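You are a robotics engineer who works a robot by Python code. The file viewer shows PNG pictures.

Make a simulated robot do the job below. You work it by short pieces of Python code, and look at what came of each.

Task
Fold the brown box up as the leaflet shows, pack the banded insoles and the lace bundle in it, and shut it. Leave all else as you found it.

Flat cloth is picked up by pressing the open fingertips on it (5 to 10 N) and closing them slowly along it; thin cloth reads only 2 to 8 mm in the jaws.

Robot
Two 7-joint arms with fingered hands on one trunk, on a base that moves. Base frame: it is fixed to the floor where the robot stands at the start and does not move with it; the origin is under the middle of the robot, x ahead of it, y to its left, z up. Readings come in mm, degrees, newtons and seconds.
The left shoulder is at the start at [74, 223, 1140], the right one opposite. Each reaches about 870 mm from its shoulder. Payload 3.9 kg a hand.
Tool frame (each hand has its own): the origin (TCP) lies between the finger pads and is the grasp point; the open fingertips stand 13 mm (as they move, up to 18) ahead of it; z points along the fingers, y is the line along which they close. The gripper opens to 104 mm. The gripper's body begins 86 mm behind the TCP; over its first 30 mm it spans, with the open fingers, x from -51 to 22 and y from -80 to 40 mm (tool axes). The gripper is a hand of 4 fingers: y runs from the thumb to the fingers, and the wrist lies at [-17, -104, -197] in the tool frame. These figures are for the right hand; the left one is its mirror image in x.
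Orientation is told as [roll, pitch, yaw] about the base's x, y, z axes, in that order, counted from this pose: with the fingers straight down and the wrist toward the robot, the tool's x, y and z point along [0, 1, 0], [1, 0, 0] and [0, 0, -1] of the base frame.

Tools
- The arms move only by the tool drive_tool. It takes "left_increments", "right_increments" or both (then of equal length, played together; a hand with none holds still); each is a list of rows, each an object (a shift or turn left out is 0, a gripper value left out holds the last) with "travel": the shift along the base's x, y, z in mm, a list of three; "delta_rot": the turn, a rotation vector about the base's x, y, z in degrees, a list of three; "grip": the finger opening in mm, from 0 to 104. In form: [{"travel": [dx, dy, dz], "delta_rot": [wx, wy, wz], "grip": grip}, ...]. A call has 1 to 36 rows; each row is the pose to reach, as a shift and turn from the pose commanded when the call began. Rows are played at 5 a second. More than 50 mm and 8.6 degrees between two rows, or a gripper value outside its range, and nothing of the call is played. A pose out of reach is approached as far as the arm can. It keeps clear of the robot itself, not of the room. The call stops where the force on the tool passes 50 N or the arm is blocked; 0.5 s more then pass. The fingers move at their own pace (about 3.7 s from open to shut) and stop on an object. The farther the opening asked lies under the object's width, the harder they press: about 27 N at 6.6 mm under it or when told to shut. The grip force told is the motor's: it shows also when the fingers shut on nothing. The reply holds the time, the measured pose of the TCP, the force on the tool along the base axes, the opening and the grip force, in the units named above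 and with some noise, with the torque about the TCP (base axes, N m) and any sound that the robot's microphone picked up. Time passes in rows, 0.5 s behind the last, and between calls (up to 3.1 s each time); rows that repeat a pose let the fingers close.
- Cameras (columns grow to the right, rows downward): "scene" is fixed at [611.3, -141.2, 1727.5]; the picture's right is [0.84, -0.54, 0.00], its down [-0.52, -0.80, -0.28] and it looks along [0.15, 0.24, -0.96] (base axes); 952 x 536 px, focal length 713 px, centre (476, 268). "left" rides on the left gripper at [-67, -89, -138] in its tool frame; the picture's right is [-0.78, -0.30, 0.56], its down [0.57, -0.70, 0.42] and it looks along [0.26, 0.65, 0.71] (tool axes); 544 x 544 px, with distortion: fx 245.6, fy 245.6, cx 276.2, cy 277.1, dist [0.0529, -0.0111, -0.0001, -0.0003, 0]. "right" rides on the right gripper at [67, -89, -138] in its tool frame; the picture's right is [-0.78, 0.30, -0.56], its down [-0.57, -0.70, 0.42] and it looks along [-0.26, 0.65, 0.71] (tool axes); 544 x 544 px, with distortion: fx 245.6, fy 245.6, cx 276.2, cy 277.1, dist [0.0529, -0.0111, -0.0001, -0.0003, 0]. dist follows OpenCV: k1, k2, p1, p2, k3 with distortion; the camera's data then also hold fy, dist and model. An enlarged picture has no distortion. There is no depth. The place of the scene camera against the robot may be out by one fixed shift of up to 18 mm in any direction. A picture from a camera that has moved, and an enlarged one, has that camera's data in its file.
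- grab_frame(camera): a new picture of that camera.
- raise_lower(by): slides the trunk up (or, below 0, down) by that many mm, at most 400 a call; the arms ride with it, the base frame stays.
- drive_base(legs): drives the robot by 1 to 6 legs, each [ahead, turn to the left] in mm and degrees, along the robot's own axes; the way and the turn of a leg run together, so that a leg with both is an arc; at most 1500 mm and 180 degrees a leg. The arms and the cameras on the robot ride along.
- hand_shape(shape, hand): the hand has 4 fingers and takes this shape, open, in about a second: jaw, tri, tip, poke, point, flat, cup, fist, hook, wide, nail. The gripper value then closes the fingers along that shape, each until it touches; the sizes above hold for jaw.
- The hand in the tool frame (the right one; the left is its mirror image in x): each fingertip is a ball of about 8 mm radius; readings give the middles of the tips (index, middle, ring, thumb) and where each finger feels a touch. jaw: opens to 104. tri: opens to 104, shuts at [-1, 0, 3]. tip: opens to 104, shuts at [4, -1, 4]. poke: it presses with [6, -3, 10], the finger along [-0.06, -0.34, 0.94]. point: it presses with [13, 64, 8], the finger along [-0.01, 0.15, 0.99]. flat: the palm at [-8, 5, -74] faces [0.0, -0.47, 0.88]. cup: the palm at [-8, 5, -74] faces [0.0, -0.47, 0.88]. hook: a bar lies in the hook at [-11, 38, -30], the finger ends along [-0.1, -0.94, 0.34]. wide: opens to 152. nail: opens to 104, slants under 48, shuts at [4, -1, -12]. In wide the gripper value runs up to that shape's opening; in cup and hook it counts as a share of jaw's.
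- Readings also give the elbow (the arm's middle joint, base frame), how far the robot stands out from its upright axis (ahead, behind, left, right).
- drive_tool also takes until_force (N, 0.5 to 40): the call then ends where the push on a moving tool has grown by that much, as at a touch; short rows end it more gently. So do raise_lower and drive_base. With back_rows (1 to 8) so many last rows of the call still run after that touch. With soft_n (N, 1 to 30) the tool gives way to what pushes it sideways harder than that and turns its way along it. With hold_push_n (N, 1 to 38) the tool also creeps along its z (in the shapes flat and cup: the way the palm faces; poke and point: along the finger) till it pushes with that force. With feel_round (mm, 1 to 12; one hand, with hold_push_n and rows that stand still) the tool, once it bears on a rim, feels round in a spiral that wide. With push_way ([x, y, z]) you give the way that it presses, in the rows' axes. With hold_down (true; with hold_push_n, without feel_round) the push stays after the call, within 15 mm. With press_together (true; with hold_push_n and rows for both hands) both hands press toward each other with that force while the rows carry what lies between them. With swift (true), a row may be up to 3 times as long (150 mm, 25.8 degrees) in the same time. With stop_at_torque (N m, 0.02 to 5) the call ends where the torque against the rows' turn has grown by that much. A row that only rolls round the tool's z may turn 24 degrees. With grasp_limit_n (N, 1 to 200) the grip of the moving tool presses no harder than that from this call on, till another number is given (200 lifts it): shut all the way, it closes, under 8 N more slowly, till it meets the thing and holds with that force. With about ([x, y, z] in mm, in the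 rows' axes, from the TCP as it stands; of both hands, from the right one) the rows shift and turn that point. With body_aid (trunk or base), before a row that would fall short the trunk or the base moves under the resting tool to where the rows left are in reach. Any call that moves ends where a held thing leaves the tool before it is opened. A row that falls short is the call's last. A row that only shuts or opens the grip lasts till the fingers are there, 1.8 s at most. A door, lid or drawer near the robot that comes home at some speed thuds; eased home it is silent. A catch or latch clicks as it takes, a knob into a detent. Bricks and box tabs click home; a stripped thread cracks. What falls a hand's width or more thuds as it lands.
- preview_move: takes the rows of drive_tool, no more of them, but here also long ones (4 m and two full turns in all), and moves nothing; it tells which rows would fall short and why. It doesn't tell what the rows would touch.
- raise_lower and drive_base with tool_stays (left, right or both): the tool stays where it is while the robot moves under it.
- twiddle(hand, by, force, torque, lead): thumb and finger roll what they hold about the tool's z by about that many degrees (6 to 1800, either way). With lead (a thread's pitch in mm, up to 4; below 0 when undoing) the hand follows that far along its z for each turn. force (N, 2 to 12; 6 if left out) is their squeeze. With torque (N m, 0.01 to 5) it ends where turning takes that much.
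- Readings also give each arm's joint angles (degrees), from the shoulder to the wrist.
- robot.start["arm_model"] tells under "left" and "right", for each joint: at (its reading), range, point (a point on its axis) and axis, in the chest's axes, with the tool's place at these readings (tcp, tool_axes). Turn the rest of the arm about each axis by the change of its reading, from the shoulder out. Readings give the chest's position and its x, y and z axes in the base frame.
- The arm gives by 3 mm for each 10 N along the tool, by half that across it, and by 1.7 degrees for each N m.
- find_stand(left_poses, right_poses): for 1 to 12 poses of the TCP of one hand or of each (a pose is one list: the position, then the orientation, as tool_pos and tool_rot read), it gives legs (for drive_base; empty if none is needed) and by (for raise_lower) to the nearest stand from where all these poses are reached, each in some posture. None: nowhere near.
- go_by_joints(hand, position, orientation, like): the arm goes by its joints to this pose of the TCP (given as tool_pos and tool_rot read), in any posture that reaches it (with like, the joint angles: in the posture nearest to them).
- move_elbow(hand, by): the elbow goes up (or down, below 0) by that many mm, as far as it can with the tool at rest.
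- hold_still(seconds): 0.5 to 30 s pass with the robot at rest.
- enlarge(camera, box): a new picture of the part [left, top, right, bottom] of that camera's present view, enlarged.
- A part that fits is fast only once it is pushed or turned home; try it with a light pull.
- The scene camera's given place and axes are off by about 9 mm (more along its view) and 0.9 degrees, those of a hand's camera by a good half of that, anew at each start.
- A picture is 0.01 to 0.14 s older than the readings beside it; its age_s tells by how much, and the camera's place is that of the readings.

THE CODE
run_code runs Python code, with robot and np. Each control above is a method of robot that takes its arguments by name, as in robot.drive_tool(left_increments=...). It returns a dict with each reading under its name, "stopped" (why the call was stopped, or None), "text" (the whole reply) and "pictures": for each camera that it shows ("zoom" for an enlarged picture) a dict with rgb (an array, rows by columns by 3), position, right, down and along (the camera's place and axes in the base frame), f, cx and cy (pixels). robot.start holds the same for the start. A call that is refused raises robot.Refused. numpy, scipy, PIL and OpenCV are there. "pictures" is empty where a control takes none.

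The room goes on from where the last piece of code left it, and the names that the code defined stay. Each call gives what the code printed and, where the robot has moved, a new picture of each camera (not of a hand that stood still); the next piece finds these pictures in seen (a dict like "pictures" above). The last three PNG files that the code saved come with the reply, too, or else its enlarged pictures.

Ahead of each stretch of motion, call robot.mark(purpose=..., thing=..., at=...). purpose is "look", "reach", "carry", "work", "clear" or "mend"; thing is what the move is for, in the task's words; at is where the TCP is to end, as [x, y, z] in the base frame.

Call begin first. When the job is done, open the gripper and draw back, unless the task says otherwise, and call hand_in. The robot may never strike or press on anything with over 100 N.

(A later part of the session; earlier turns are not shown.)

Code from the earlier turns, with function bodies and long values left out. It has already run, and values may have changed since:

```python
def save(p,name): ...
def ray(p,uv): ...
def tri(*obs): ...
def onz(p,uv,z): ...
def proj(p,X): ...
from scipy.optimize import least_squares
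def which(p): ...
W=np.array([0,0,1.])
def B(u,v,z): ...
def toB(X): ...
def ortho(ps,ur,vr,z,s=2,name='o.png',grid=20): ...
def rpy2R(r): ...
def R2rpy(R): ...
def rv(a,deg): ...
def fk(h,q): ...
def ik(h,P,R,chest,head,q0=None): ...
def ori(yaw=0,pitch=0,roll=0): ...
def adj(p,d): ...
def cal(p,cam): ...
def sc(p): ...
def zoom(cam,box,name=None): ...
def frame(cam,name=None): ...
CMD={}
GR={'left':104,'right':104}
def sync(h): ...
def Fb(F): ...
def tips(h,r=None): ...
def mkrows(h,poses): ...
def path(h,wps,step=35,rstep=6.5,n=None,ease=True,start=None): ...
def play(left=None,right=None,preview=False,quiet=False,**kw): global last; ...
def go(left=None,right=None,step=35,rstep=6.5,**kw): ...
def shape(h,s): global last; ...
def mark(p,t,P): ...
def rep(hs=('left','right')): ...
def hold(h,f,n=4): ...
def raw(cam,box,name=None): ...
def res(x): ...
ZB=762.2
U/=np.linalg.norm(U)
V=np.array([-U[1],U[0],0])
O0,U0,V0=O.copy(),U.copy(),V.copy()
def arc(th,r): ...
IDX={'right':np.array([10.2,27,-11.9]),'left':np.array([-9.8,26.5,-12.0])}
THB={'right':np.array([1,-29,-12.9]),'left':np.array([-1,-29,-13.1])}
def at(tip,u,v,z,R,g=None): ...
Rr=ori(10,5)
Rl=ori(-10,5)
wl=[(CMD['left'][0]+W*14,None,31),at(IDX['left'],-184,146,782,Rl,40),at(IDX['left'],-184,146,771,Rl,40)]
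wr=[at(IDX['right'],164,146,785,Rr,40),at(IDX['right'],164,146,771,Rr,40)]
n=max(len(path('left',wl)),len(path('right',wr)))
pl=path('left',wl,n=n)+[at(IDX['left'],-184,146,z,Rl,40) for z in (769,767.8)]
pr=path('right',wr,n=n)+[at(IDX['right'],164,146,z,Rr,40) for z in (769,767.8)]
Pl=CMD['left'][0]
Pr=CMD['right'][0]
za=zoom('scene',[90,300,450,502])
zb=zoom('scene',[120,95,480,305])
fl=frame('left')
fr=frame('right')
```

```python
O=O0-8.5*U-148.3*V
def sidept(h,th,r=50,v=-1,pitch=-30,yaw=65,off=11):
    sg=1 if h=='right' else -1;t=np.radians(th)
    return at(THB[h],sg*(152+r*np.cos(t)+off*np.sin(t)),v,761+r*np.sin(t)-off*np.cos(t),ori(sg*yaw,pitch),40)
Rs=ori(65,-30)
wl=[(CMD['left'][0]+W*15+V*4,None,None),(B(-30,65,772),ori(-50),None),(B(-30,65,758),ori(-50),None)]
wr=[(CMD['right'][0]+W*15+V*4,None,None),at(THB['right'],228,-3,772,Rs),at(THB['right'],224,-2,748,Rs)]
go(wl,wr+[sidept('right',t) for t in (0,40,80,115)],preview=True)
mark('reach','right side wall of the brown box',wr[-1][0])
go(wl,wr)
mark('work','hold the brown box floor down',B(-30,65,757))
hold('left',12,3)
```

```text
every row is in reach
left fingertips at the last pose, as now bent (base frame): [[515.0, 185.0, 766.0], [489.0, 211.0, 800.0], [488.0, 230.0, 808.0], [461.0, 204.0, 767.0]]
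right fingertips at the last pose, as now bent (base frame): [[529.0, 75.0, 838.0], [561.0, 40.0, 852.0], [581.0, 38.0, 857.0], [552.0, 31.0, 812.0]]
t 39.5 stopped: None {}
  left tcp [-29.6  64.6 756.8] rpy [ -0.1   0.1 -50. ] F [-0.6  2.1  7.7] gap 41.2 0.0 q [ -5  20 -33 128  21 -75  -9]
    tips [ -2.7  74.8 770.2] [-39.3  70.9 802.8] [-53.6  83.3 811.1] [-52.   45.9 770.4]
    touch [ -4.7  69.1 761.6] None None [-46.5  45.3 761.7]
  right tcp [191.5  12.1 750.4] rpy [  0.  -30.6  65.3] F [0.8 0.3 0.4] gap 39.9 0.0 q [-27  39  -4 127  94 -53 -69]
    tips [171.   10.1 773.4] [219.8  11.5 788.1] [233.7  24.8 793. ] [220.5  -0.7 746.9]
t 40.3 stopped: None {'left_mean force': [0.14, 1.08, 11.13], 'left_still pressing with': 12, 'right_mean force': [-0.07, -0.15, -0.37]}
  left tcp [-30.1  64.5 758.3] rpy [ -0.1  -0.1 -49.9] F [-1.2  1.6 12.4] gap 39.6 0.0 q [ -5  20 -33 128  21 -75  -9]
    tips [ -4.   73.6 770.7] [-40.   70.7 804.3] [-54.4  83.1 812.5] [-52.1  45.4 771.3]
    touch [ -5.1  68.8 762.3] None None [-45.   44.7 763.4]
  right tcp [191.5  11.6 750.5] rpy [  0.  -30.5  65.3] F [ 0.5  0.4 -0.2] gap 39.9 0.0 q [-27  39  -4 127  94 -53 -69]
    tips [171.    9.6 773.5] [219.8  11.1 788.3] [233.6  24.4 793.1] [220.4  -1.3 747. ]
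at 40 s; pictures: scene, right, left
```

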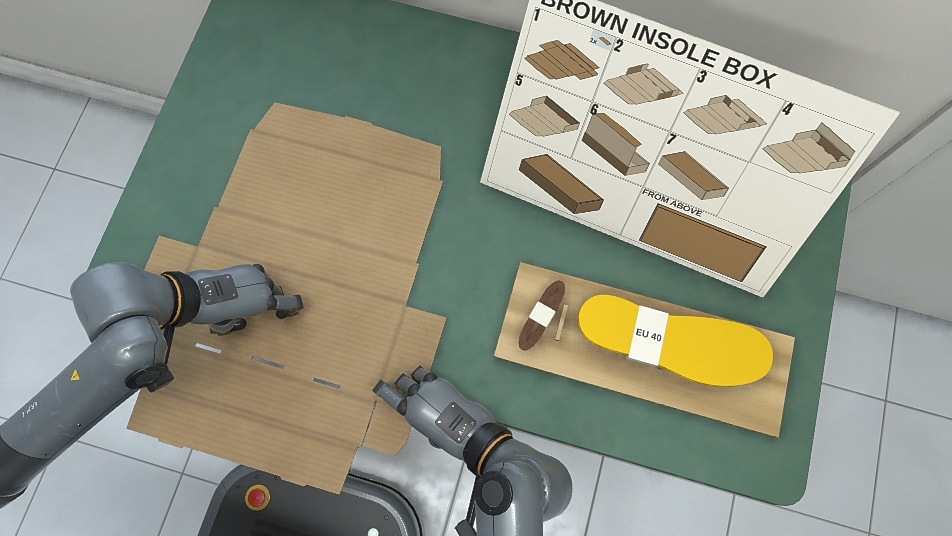

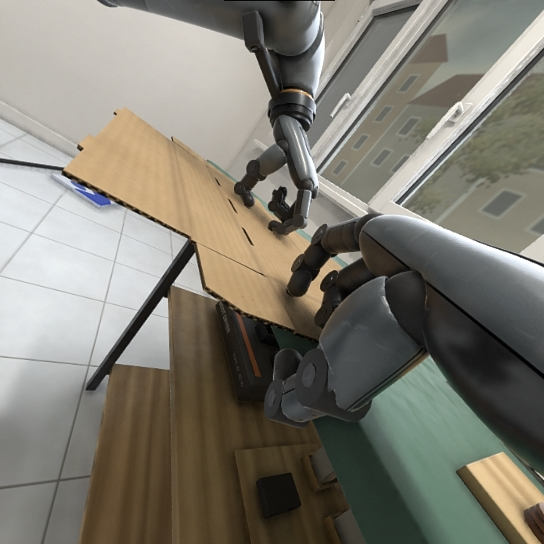

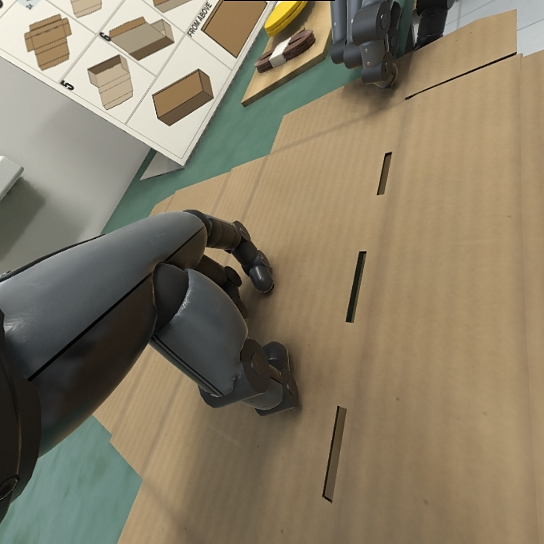

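```python
sync('right')
pr=[at(THB['right'],212,-1,747.5,Rs,40),at(THB['right'],203,-1,747.5,Rs,40)]+[sidept('right',t,r=49,v=v,pitch=p) for t,v,p in ((2,-1,-30),(10,-1,-30),(20,0,-30),(32,1,-29),(45,3,-27),(58,4,-25),(71,5,-23),(84,5,-21),(96,5,-19),(106,5,-17),(112,5,-16),(115,5,-15))]
mark('work','fold the right side wall up',pr[-1][0])
play(right=pr)
zoom('scene',[290,270,490,470],'a.png');
```

```text
t 43.6 stopped: None {'left_still pressing with': 12}
  left tcp [-29.5  65.7 758.6] rpy [  0.   -0.5 -49.9] F [-1.1  1.8 11.9] gap 40.3 0.0 q [ -5  20 -33 128  21 -75 -10]
    tips [ -2.   75.1 770.9] [-39.6  71.6 804.6] [-54.   83.9 812.8] [-51.5  46.1 772. ]
    touch [ -3.7  69.4 763.5] None None [-45.1  45.9 762.1]
  right tcp [113.4  21.3 807.3] rpy [ -0.3 -14.9  65.4] F [ 1.6 -0.3  1. ] gap 39.6 0.0 q [-13  42 -22 141  54 -58 -26]
    tips [ 87.9  21.5 824.6] [131.5  25.2 850.7] [144.   39.1 857.4] [141.5   8.5 813.9]
    touch None None None [133.1   5.6 806.1]
at 44 s; pictures: scene, right, a.png
```

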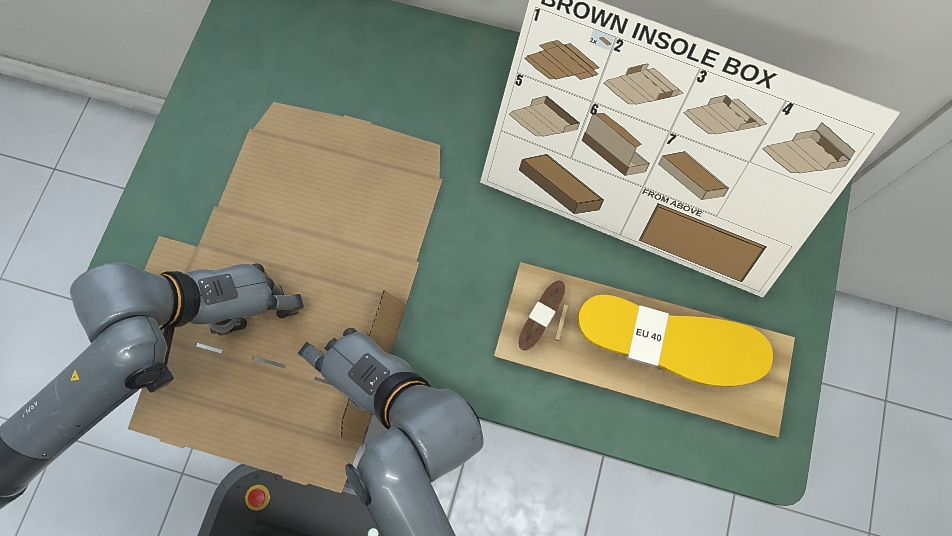

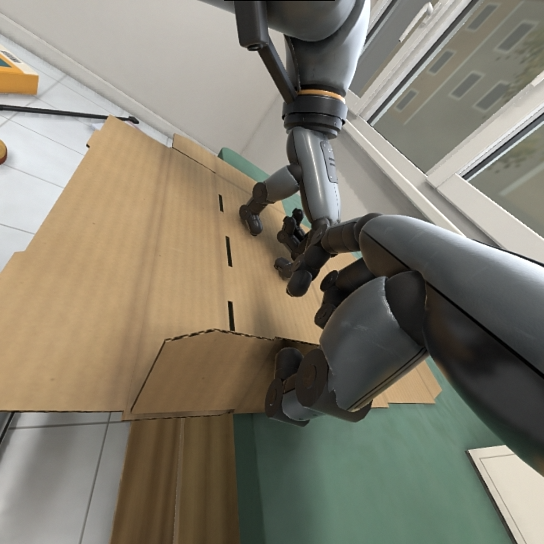

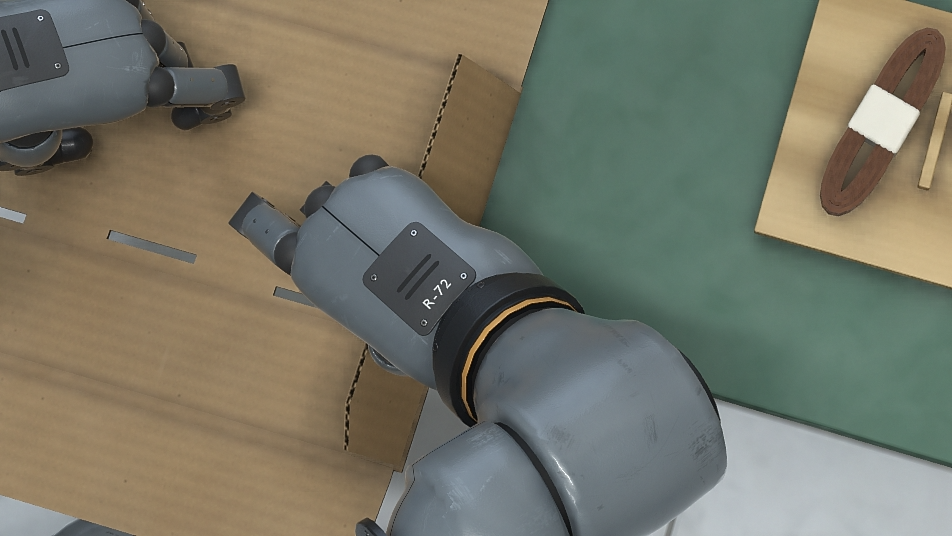

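```python
def sideang(p,uv,sg=1,v=132.5,r=57):
    ts=np.arange(0,170,.5);X=[B(sg*(152+r*np.cos(np.radians(t))),v,761+r*np.sin(np.radians(t))) for t in ts]
    e=np.linalg.norm(proj(p,X)-uv,axis=1);return ts[e.argmin()],round(e.min(),1)
z=zoom('scene',[290,270,490,470]);print(sideang(z,(460,55)))
pr=[sidept('right',t,r=49,v=5,pitch=-15) for t in (110,100,88,77,70)]
mark('clear','right side wall of the brown box',pr[-1][0])
play(right=pr)
z=zoom('scene',[290,270,490,470],'a.png');
```

```text
(np.float64(117.0), np.float64(2.4))
t 45.1 stopped: None {'left_still pressing with': 12}
  left tcp [-29.6  65.6 758.7] rpy [  0.   -0.2 -49.8] F [-0.4  2.2 11.2] gap 40.3 0.1 q [ -5  20 -33 128  21 -75  -9]
    tips [ -2.1  75.1 770.9] [-39.5  71.6 804.7] [-53.9  83.9 813. ] [-50.8  46.6 771.5]
    touch [ -3.7  68.8 762.8] None None [-45.3  46.1 762.9]
  right tcp [151.1  20.8 799. ] rpy [ -0.2 -15.   65.4] F [ 0.7  0.3 -0.1] gap 39.7 0.1 q [-17  46 -15 140  63 -57 -32]
    tips [125.6  21.  816.4] [169.3  24.7 842.4] [181.8  38.7 849. ] [178.5   7.  803.3]
    touch None None None [171.7   6.2 806.7]
at 45 s; pictures: scene, right, a.png
```

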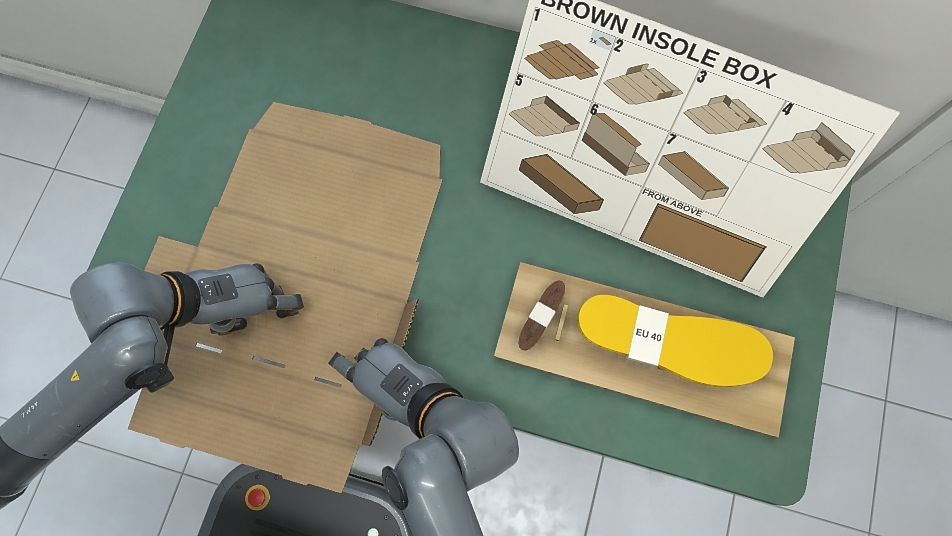

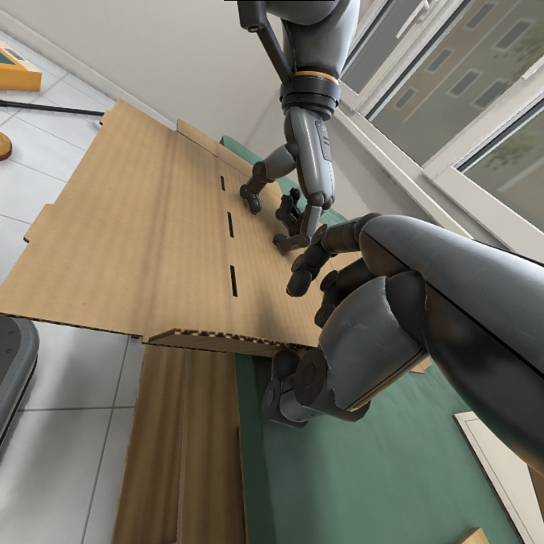

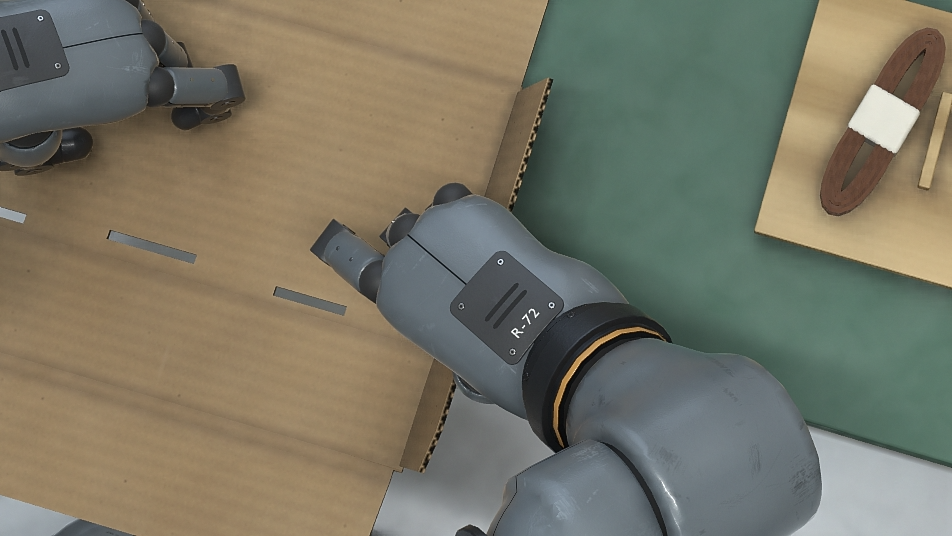

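```python
print(sideang(z,(551,79)))
last=robot.hold_still(seconds=2);rep();print(np.round(Fb(last['right_mean force']),2).tolist())
```

```text
(np.float64(69.5), np.float64(2.7))
t 47.1 stopped: None {'left_mean force': [0.52, 2.07, 11.75], 'left_still pressing with': 12, 'right_mean force': [0.2, -0.61, -0.25]}
  left tcp [-29.8  65.5 758.6] rpy [  0.   -0.3 -50.1] F [-1.4  1.6 11.8] gap 40.0 0.0 q [ -5  20 -33 128  21 -75 -10]
    tips [ -2.2  74.9 770.8] [-39.7  71.6 804.6] [-54.   84.  812.9] [-51.3  46.1 771.2]
    touch [ -4.1  69.3 762.9] None None [-45.7  46.7 762.3]
  right tcp [151.1  21.1 799.1] rpy [ -0.2 -15.   65.4] F [0.9 0.8 0. ] gap 39.1 0.0 q [-17  46 -15 140  63 -57 -32]
    tips [125.6  21.3 816.5] [169.3  25.  842.5] [181.7  39.  849.1] [177.4   6.9 804.7]
    touch None None None [171.8   7.5 806.9]
[0.59, -0.25, -0.25]
at 47 s; pictures: scene
```

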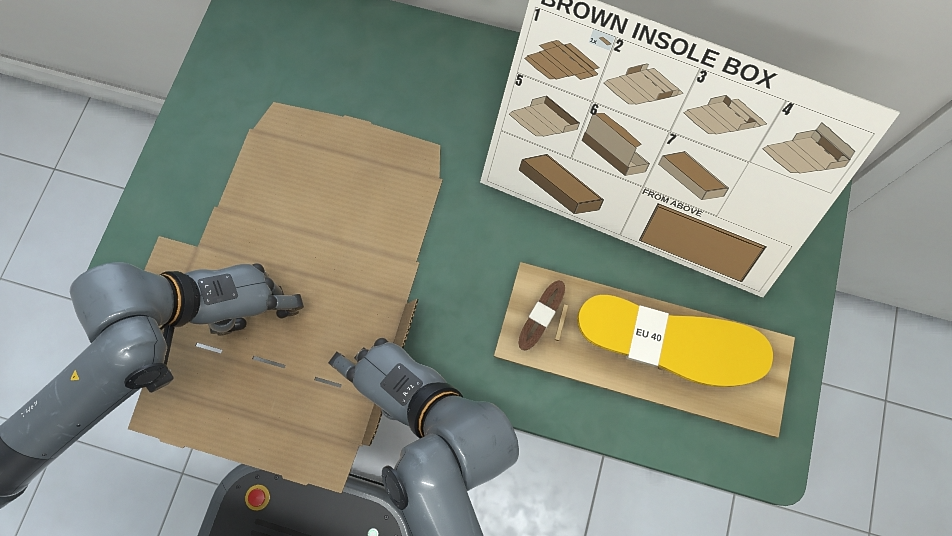

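```python
def mf(h): print('  mean',h,np.round(Fb(last[h+'_mean force']),2).tolist())
pr=[sidept('right',t,r=48,v=v,pitch=-15,yaw=y,off=11.5) for t,v,y in ((76,6,66),(88,9,69),(102,12,72),(116,15,75),(130,18,78),(142,20,80),(151,20,80),(155,20,80))]
play(right=pr,preview=True)
mark('work','fold the right side wall up',pr[-1][0])
play(right=pr+[pr[-1]]*4);mf('right')
z=zoom('scene',[290,270,490,470],'a.png');
```

```text
every row is in reach
right fingertips at the last pose, as now bent (base frame): [[517.0, 105.0, 805.0], [554.0, 83.0, 831.0], [573.0, 88.0, 838.0], [552.0, 64.0, 793.0]]
t 50.0 stopped: None {'left_mean force': [-0.7, 4.03, 11.41], 'left_still pressing with': 12, 'right_mean force': [5.98, -9.52, 9.98]}
  left tcp [-29.8  64.3 758.7] rpy [  0.2  -0.3 -50. ] F [-3.5  2.2 11.1] gap 38.5 0.1 q [ -5  20 -33 128  21 -75 -10]
    tips [ -3.2  73.1 770.6] [-39.6  70.2 804.7] [-54.   82.5 813.1] [-51.4  46.1 772.2]
    touch [ -4.4  66.4 762.5] None None [-44.6  45.4 762.7]
  right tcp [ 85.   28.  792.6] rpy [ -0.3 -14.4  80.2] F [10.4 -0.4 11.3] gap 40.5 0.0 q [ -1  43 -27 133  67 -62 -37]
    tips [ 60.1  21.7 809.7] [101.2  36.5 836.1] [109.6  53.2 842.9] [115.7  21.1 797.7]
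    touch None None None [108.8  17.8 790.7]
  mean right [11.11, -1.71, 9.98]
at 50 s; pictures: scene, right, a.png
```

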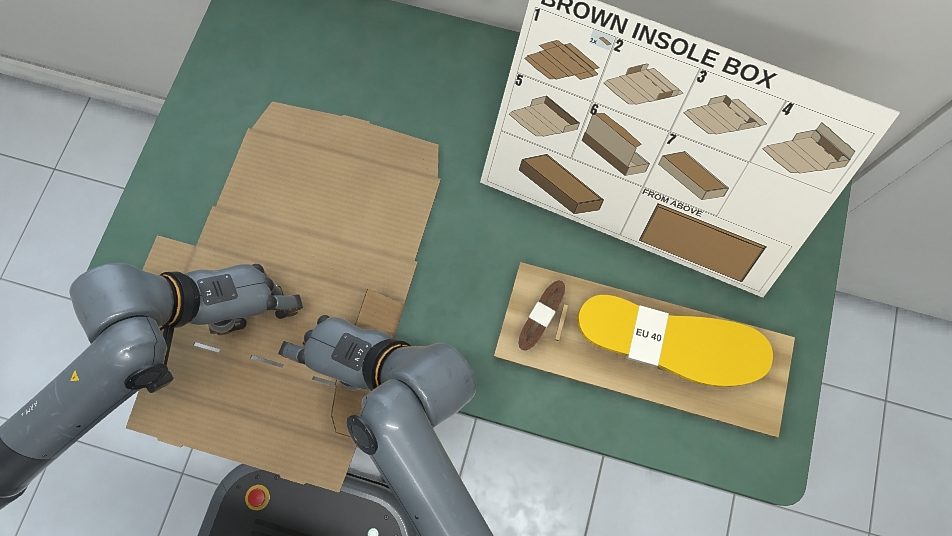

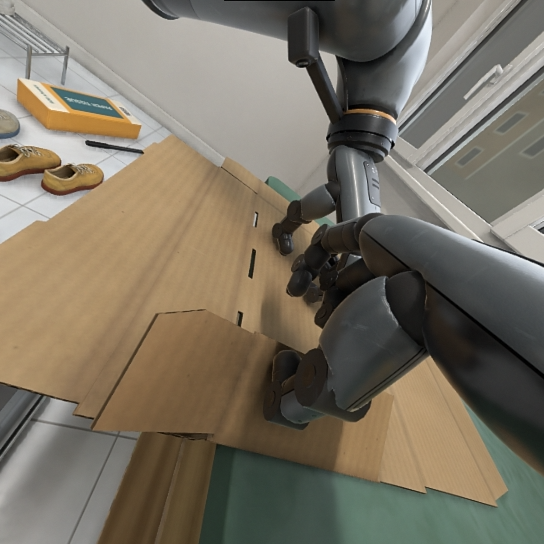

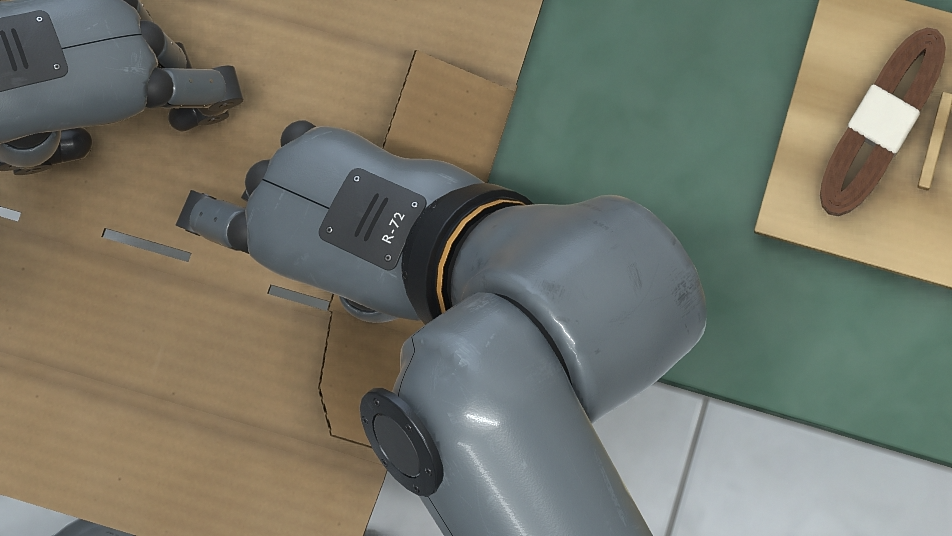

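```python
print(toB(onz(z,(103,232),ZB)),toB(onz(z,(189,257),ZB)),toB(onz(z,(269,289),ZB)))
O=O-3.3*U
print(sideang(z,(415,51)))
pr=[sidept('right',t,r=49,v=20,pitch=-15,yaw=80,off=11.5) for t in (140,128,114,100,86,72,60,54)]
mark('clear','right side wall of the brown box',pr[-1][0])
play(right=pr)
z=zoom('scene',[290,270,490,470],'a.png');
```

```text
[-25.5   9.2 762.2] [ 19.7   9.3 762.2] [ 62.9   5.2 762.2]
(np.float64(147.0), np.float64(2.6))
t 52.0 stopped: None {'left_still pressing with': 12}
  left tcp [-26.4  64.3 758.4] rpy [  0.1  -0.2 -50.1] F [-2.7  0.1 11.7] gap 40.7 0.1 q [ -5  20 -33 128  21 -75 -10]
    tips [  0.2  73.1 770.3] [-36.2  70.3 804.4] [-50.5  82.7 812.7] [-47.8  44.1 770.9]
    touch [ -1.6  67.7 763.1] None None [-42.9  44.7 763.2]
  right tcp [159.   27.4 789.2] rpy [  0.  -14.9  80. ] F [-0.  -0.9  0.9] gap 39.0 0.0 q [ -8  49 -15 132  81 -63 -48]
    tips [134.3  21.2 806.6] [175.6  35.9 832.5] [184.1  52.6 839.2] [190.   20.9 795. ]
at 52 s; pictures: scene, right, a.png
```

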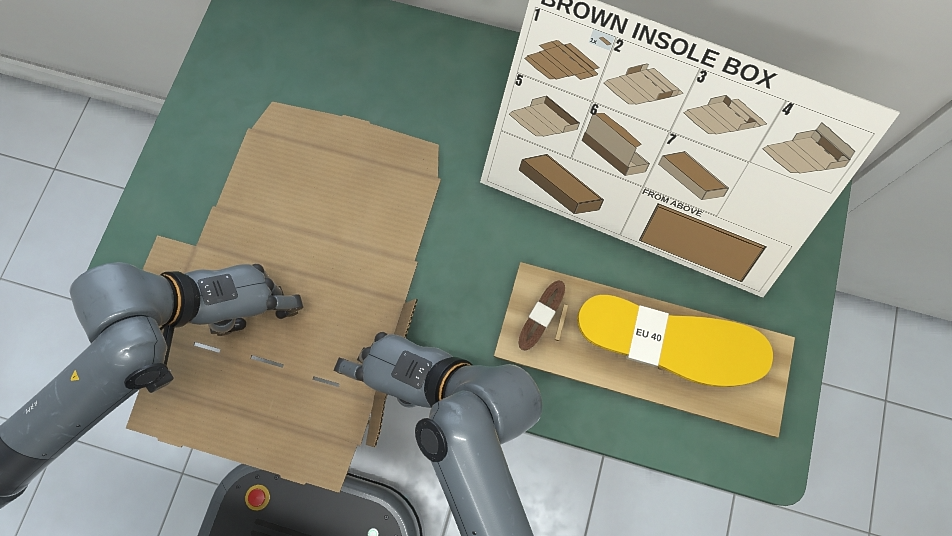

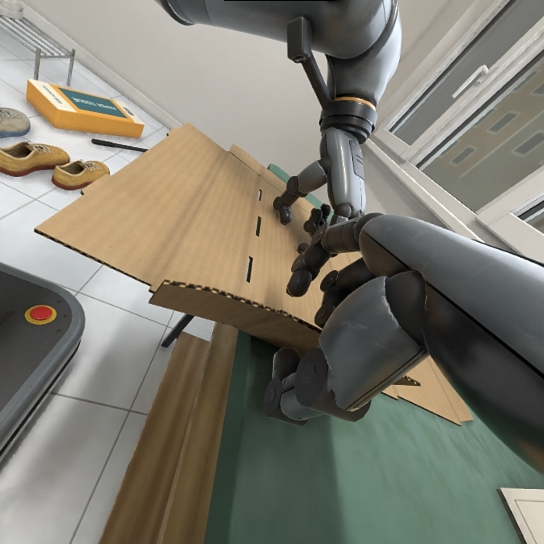

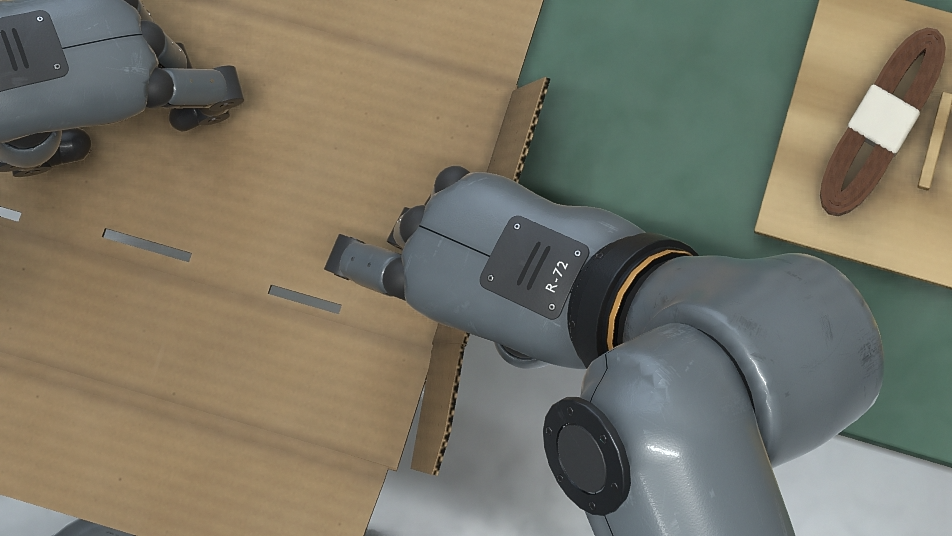

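```python
print(sideang(z,(547,78)))
def earpt(sg,th,ph,r,s):
    t=np.radians(th);p=np.radians(ph)
    a=np.array([np.cos(t),0,np.sin(t)]);n=np.array([-np.sin(t),0,np.cos(t)])
    X=np.array([152,0,761.])+r*a+s*(np.cos(p)*np.array([0,-1,0])+np.sin(p)*n);X[0]*=sg;return B(*X)
def earfit(obs,sg):
    f=lambda x:np.concatenate([proj(p,earpt(sg,x[0],x[1],*rs))[0]-uv for p,uv,rs in obs])
    s=min([least_squares(f,x0) for x0 in ([80,20],[80,80],[140,-10])],key=lambda s:s.cost);return s.x,s.fun
fr=frame('right')
print(earfit([(z,(437,474),(45,59)),(z,(412,468),(2,59)),(fr,(163,284),(45,59)),(fr,(150,303),(2,59))],1))
Pn=np.array(last['right_tool_pos']);Rn=rpy2R(last['right_tool_rot']);Po=B(88.3,28,792.6);Ro=ori(80.2,-14.4,-.3);M=Ro@Rn.T
fo=dict(fr);fo['position']=Po+M@(fr['position']-Pn)
for k in ('right','down','along'): fo[k]=M@fr[k]
print(earfit([(z,(331,435),(45,59)),(fo,(157,313),(45,59)),(fo,(93,430),(2,59)),(fo,(205,310),(54.5,39))],1))
zoom('right',[130,230,330,400],'a.png');zoom('left',[280,0,544,200],'b.png');
```

```text
(np.float64(68.0), np.float64(2.8))
(array([67.3, -9.1]), array([-1.8,  4.7,  1. ,  3.9, -3.1, -1.5, -4.2, -1.4]))
(array([149.7, -27.1]), array([-0.5, -0.9,  1.6,  0.5, -0.7,  0.4, -2.8,  1.1]))
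at 52 s; pictures: a.png, b.png
```

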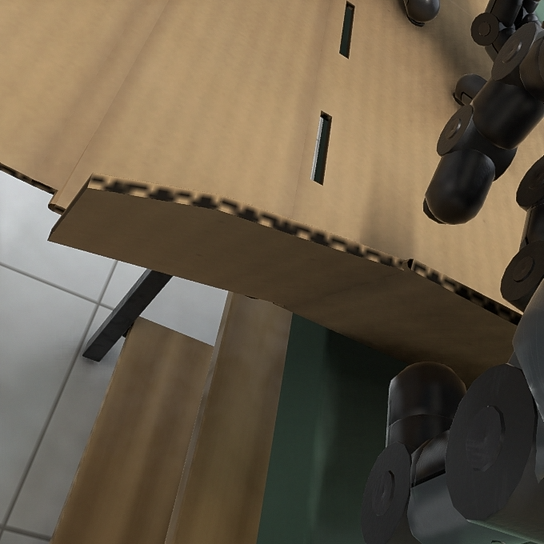

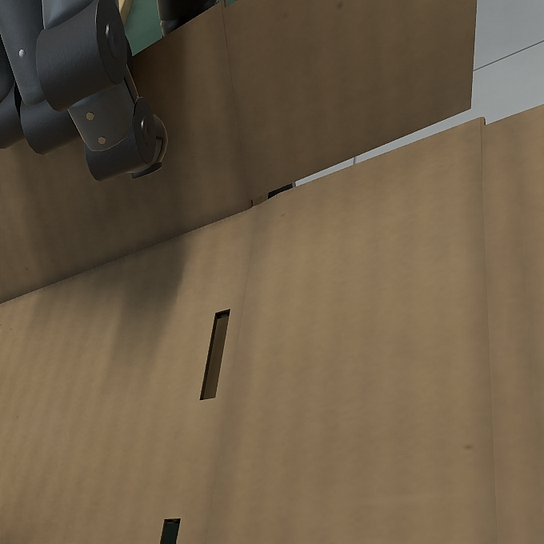

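```python
sync('right')
Rs=ori(-65,-30)
wr=[at(THB['right'],186,22,832,ori(76,-13)),at(THB['right'],130,38,830,ori(64,-7)),(B(30,65,775),ori(50),None),(B(30,65,758),ori(50),None)]
wl=[(CMD['left'][0]+W*15-U*5,None,None),at(THB['left'],-228,-3,772,Rs),at(THB['left'],-223,-2,748,Rs)]
go(wl+[sidept('left',t) for t in (0,40,80,115)],wr,preview=True)
mark('reach','left side wall of the brown box',wl[-1][0])
go(wl,wr)
mark('work','hold the brown box floor down',B(30,65,757))
hold('right',14,3)
```

```text
every row is in reach
left fingertips at the last pose, as now bent (base frame): [[406.0, 214.0, 831.0], [376.0, 251.0, 847.0], [377.0, 271.0, 852.0], [365.0, 242.0, 805.0]]
right fingertips at the last pose, as now bent (base frame): [[519.0, 184.0, 769.0], [540.0, 154.0, 804.0], [559.0, 150.0, 813.0], [529.0, 129.0, 771.0]]
t 54.5 stopped: None {}
  left tcp [-199.5    6.4  762.4] rpy [  1.7 -27.6 -65.4] F [-5.3 -7.8 39.1] gap 40.2 0.0 q [-30  32  10 126  94 -66 -71]
    tips [-178.5    4.9  785.6] [-225.8    4.9  801.8] [-239.6   18.9  808.3] [-227.6   -5.3  762.6]
    touch None None None [-247.5   -7.6  750.4]
  right tcp [ 27.   66.8 772.7] rpy [-0.1 -1.9 49.9] F [ 1.8  0.4 23.2] gap 39.8 0.1 q [  9  28 -47 125  21 -69  10]
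    tips [  3.   74.1 789.1] [ 37.9  72.4 818.3] [ 52.3  83.6 826. ] [ 49.   47.  785.4]
    touch [ -1.8  72.5 782.1] None None None
t 55.6 stopped: None {'left_mean force': [-8.2, 1.78, 37.72], 'right_mean force': [1.44, -2.3, 20.47], 'right_still pressing with': 14}
  left tcp [-199.9    8.5  760.4] rpy [  1.7 -27.1 -65.8] F [-7.4 -4.9 34.9] gap 39.9 0.1 q [-30  33  10 126  94 -67 -71]
    tips [-178.7    6.9  783.4] [-225.9    7.3  800. ] [-239.6   21.4  806.5] [-227.7   -6.5  760. ]
    touch None None None [-237.4   -4.4  749.9]
  right tcp [ 29.1  64.8 778.1] rpy [ 0.  -1.9 50.1] F [ 2.8 -1.6 19.1] gap 37.5 0.1 q [  9  29 -47 126  21 -70  10]
    tips [  3.6  72.9 790.5] [ 40.   70.4 823.7] [ 54.4  81.7 831.3] [ 51.1  45.1 790.8]
    touch [  3.   71.1 784.4] None None None
at 56 s; pictures: scene, right, left
```

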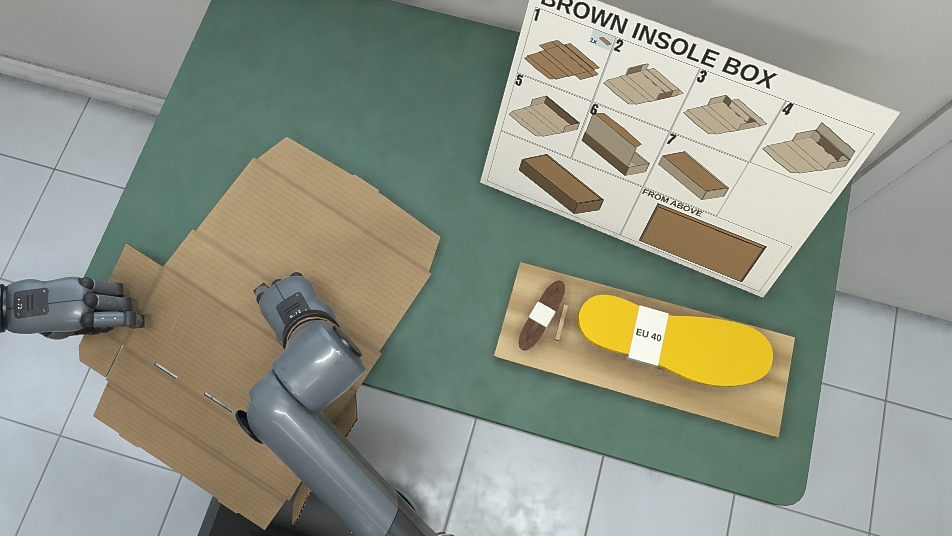

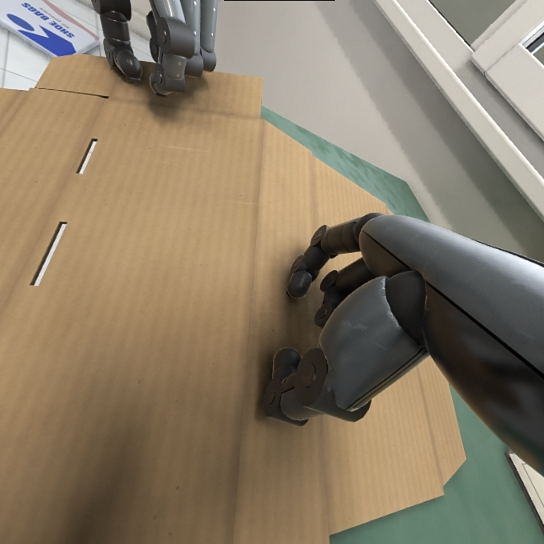

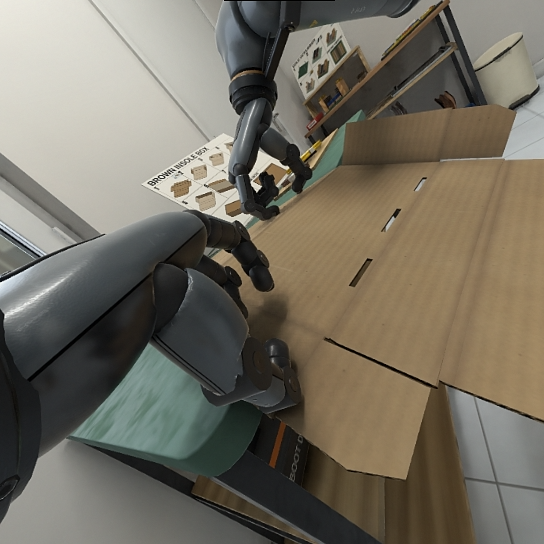

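```python
r=robot.preview_move(left_increments=[{'travel':[0,0,0]}],right_increments=[{'travel':[0,0,0]}])
print(r['text']);print([k for k in r])
import re,json
for h in ('left','right'):
    t=json.loads(re.search(h+r' fingertips at the last pose[^:]*: (\[\[.*?\]\])',r['text']).group(1));print(h,*[toB(x) for x in t]);print('  now',*tips(h))
```

```text
every row is in reach
left fingertips at the last pose, as now bent (base frame): [[352.0, 275.0, 769.0], [321.0, 312.0, 784.0], [322.0, 332.0, 789.0], [311.0, 303.0, 744.0]]
right fingertips at the last pose, as now bent (base frame): [[519.0, 182.0, 780.0], [540.0, 154.0, 814.0], [559.0, 150.0, 822.0], [529.0, 129.0, 781.0]]
['stopped', 'text', 'every row is in reach', 'left fingertips at the last pose, as now bent (base frame)', 'right fingertips at the last pose, as now bent (base frame)', 'pictures']
left [-174.9    9.3  769. ] [-223.2   10.1  784. ] [-237.7   24.   789. ] [-222.9   -3.3  744. ]
  now [-178.7    6.9  783.4] [-225.9    7.3  800. ] [-239.6   21.4  806.5] [-227.7   -6.5  760. ]
right [  4.7  74.7 780. ] [ 39.6  72.2 814. ] [ 55.1  83.9 822. ] [ 51.3  47.5 781. ]
  now [  3.6  72.9 790.5] [ 40.   70.4 823.7] [ 54.4  81.7 831.3] [ 51.1  45.1 790.8]
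at 56 s; pictures: scene
```

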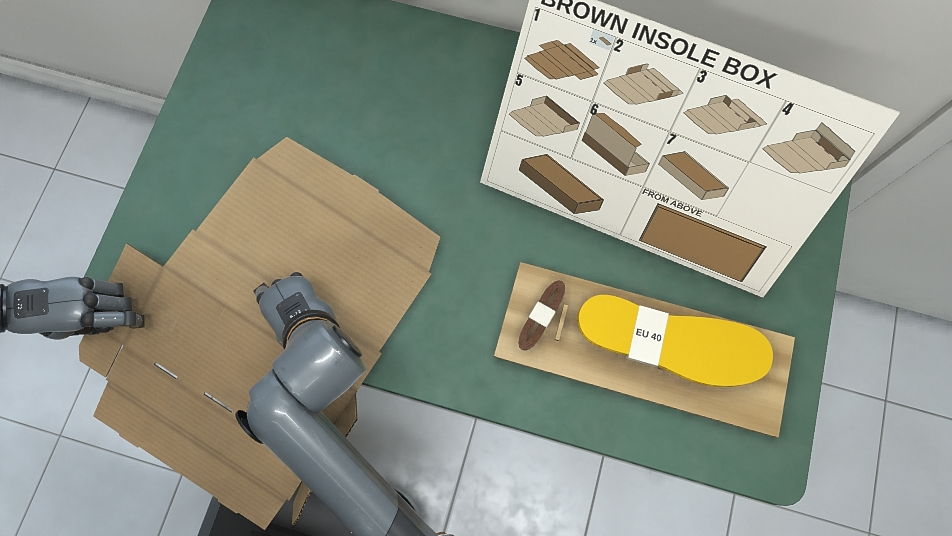

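```python
def syncc(h,R=None):
    R=CMD[h][1] if R is None else R
    r=robot.preview_move(**{h+'_increments':[{'travel':[0,0,0]}]})
    t=np.array(r[h+' fingertips at the last pose, as now bent (base frame)'])
    CMD[h]=((t-np.array(last[h+'_fingertips'])@R.T).mean(0),R)
def play(left=None,right=None,preview=False,quiet=False,**kw):
    global last
    d={h:list(p) for h,p in (('left',left),('right',right)) if p}
    n=max(len(p) for p in d.values())
    for h in d: d[h]+=[d[h][-1]]*(n-len(d[h]))
    args={}
    for h,p in d.items():
        if all(g is None or abs(g-GR[h])<1e-6 for _,_,g in p): p=[(a,b,None) for a,b,_ in p]
        args[h+'_increments']=mkrows(h,p)
    if preview: print('preview:',[l for l in robot.preview_move(**args)['text'].split('\n') if 'fingertips' not in l]);return
    last=robot.drive_tool(**args,**kw)
    i=n-1
    if last['stopped']:
        m=re.search(r'row (\d+)',last['stopped']);i=min(n-1,int(m.group(1))-1) if m else i
    for h,p in d.items():
        CMD[h]=p[i][:2]
        if last['stopped'] or 'hold_push_n' in kw or 'soft_n' in kw or np.linalg.norm(np.array(last[h+'_tool_pos'])-p[-1][0])>8: syncc(h)
        if p[i][2] is not None: GR[h]=p[i][2]
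    if not quiet: rep()
syncc('left',ori(-65,-30));syncc('right',ori(50))
Pl,Rl=CMD['left'];Pr,Rr=CMD['right']
mark('mend','brown box',Pl+W*38)
play([(Pl+W*z-U*a-V*a*.7,Rl,None) for z,a in ((4,1),(9,2),(14,3),(19,4),(24,4),(29,4),(34,4),(38,4))],[(Pr+W*z,Rr,None) for z in (0,-1,-3,-7,-11,-13,-13.5,-13.5)])
za=zoom('scene',[60,300,420,536]);zb=zoom('scene',[100,115,460,335])
_=ortho([frame('scene'),za,zb],(-320,260),(-240,400),ZB,2,'a.png')
```

```text
t 58.0 stopped: None {}
  left tcp [-199.2    7.7  784.4] rpy [  0.2 -29.5 -65.3] F [-0.4  0.   0.1] gap 40.7 0.1 q [-30  33  12 128  97 -68 -69]
    tips [-179.2    6.2  808.4] [-227.1    6.8  822.7] [-241.    21.   828.5] [-227.9   -5.4  781.3]
  right tcp [ 30.6  67.1 760.7] rpy [-0.2 -0.7 49.9] F [2.7 2.3 8.9] gap 41.6 0.0 q [  9  29 -48 124  20 -69   9]
    tips [  1.8  78.6 771.9] [ 40.6  73.2 806.4] [ 55.   84.5 814.2] [ 52.3  47.4 774. ]
    touch [  3.4  71.5 763.8] None None None
at 58 s; pictures: scene, right, left, a.png
```

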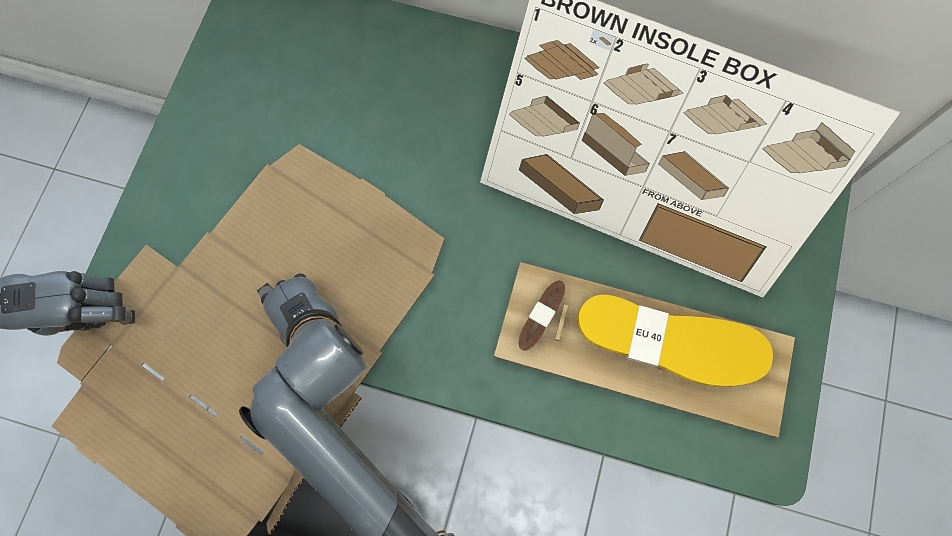

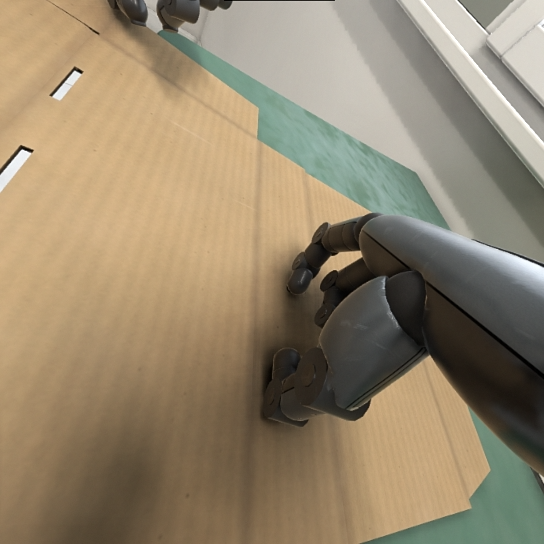

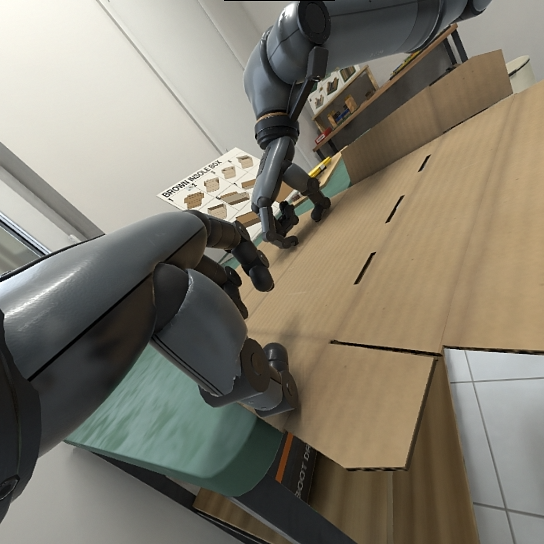

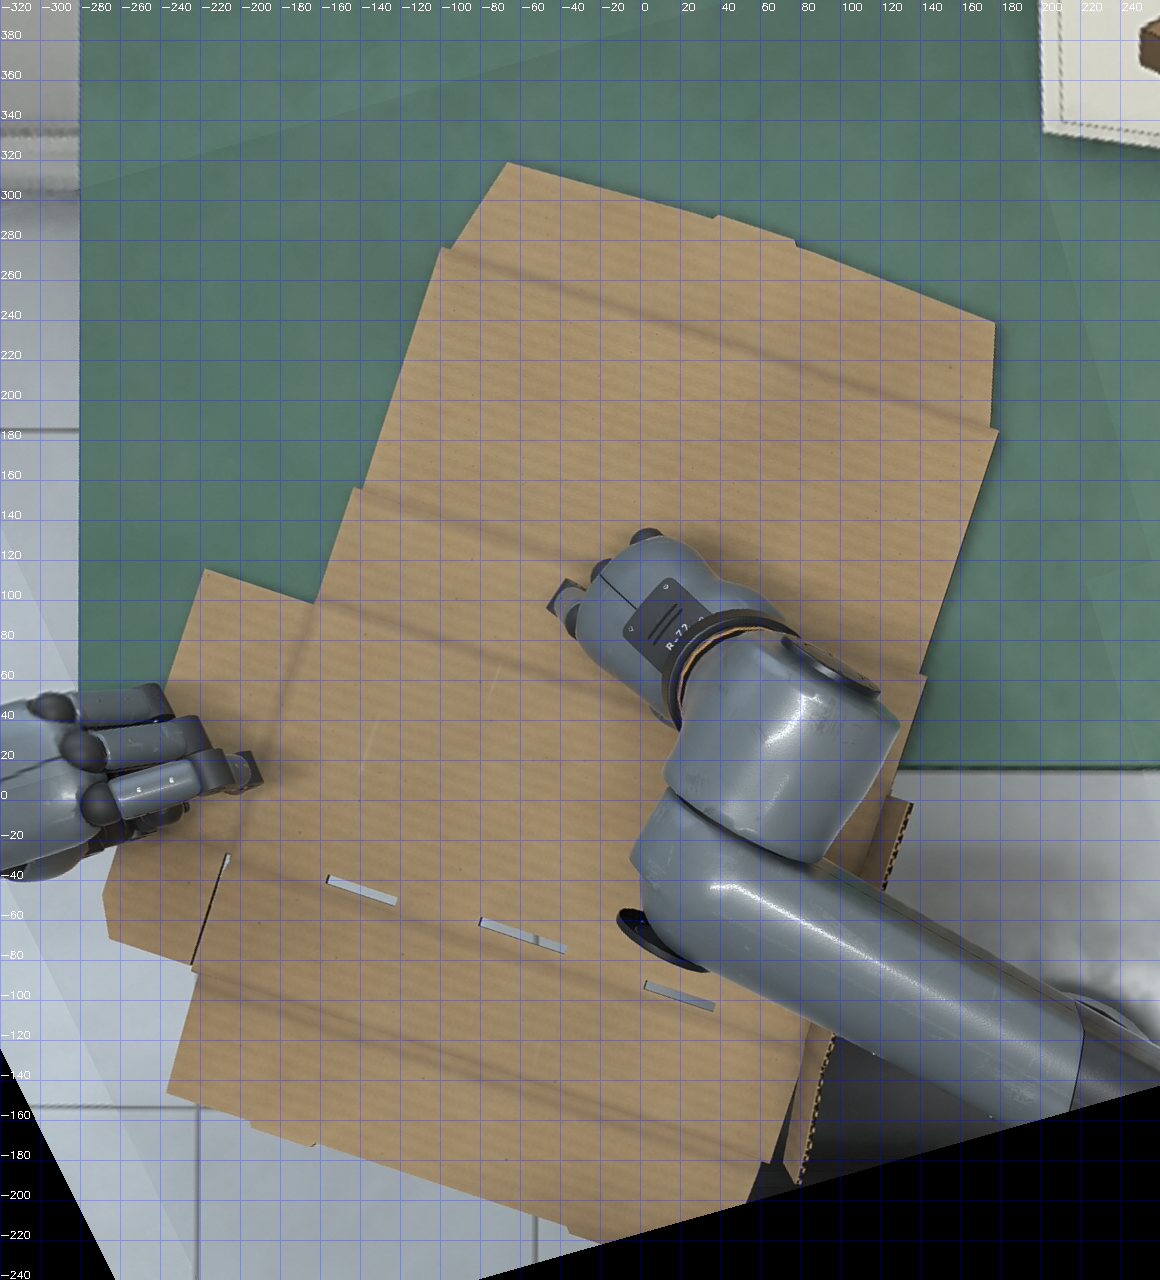

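```python
sync('left')
wl=[(B(-150,62,778),ori(-65),None),(B(-150,62,757.5),ori(-65),None)]
mark('mend','brown box',wl[-1][0])
go(wl,step=25)
if last['left_ft_force'][2]>1.5:
    wr=[(CMD['right'][0]+W*20,None,None),(B(10,-10,830),ori(15,15),None)]
    mark('mend','brown box',wr[-1][0])
    go(None,wr,quiet=True)
    shape('right','flat');rep()
```

```text
t 59.9 stopped: None {}
  left tcp [-150.    62.7  758.9] rpy [ -0.1   0.1 -65. ] F [-0.1  0.3  3.9] gap 41.0 0.1 q [ -7  43 -16 129  58 -70 -31]
    tips [-121.3   65.4  771.2] [-157.8   71.3  804.9] [-168.4   87.   813.2] [-176.3   50.6  771.9]
    touch [-124.2   58.6  763.9] None None [-170.4   47.5  763.2]
  right tcp [ 28.5  68.1 758.3] rpy [-0.1 -0.6 50.1] F [-1.   4.2  7.5] gap 41.1 0.0 q [  9  28 -48 124  20 -69   9]
    tips [  0.4  79.4 770.8] [ 38.5  74.3 804. ] [ 52.8  85.7 811.8] [ 50.3  48.5 771.7]
    touch [  1.3  71.4 762.9] None None None
right flat [[15.9, 90.7, -20.2], [-11.4, 98.8, -13.0], [-38.2, 88.0, -14.7], [48.5, 50.7, -44.2]] 95.8
t 62.9 stopped: None {}
  left tcp [-149.8   62.9  759.1] rpy [ -0.1  -0.2 -65. ] F [-1.3 -1.3  5.5] gap 40.4 0.0 q [ -7  43 -16 129  58 -70 -31]
    tips [-121.    65.2  772. ] [-157.8   71.4  805.1] [-168.5   87.   813.3] [-175.8   49.4  771.6]
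    touch [-124.1   59.7  763.5] None None None
  right tcp [  9.5 -10.1 830.4] rpy [ 0.  14.7 15.4] F [-0.3 -0.2 -1.4] gap 95.8 0.1 q [  11   12  -57  131    0 -110   46]
    tips [-30.5  75.2 826.9] [ -5.8  88.3 817.9] [ 22.7  85.7 822.3] [-53.3  35.1 860.3]
at 63 s; pictures: scene, right, left
```

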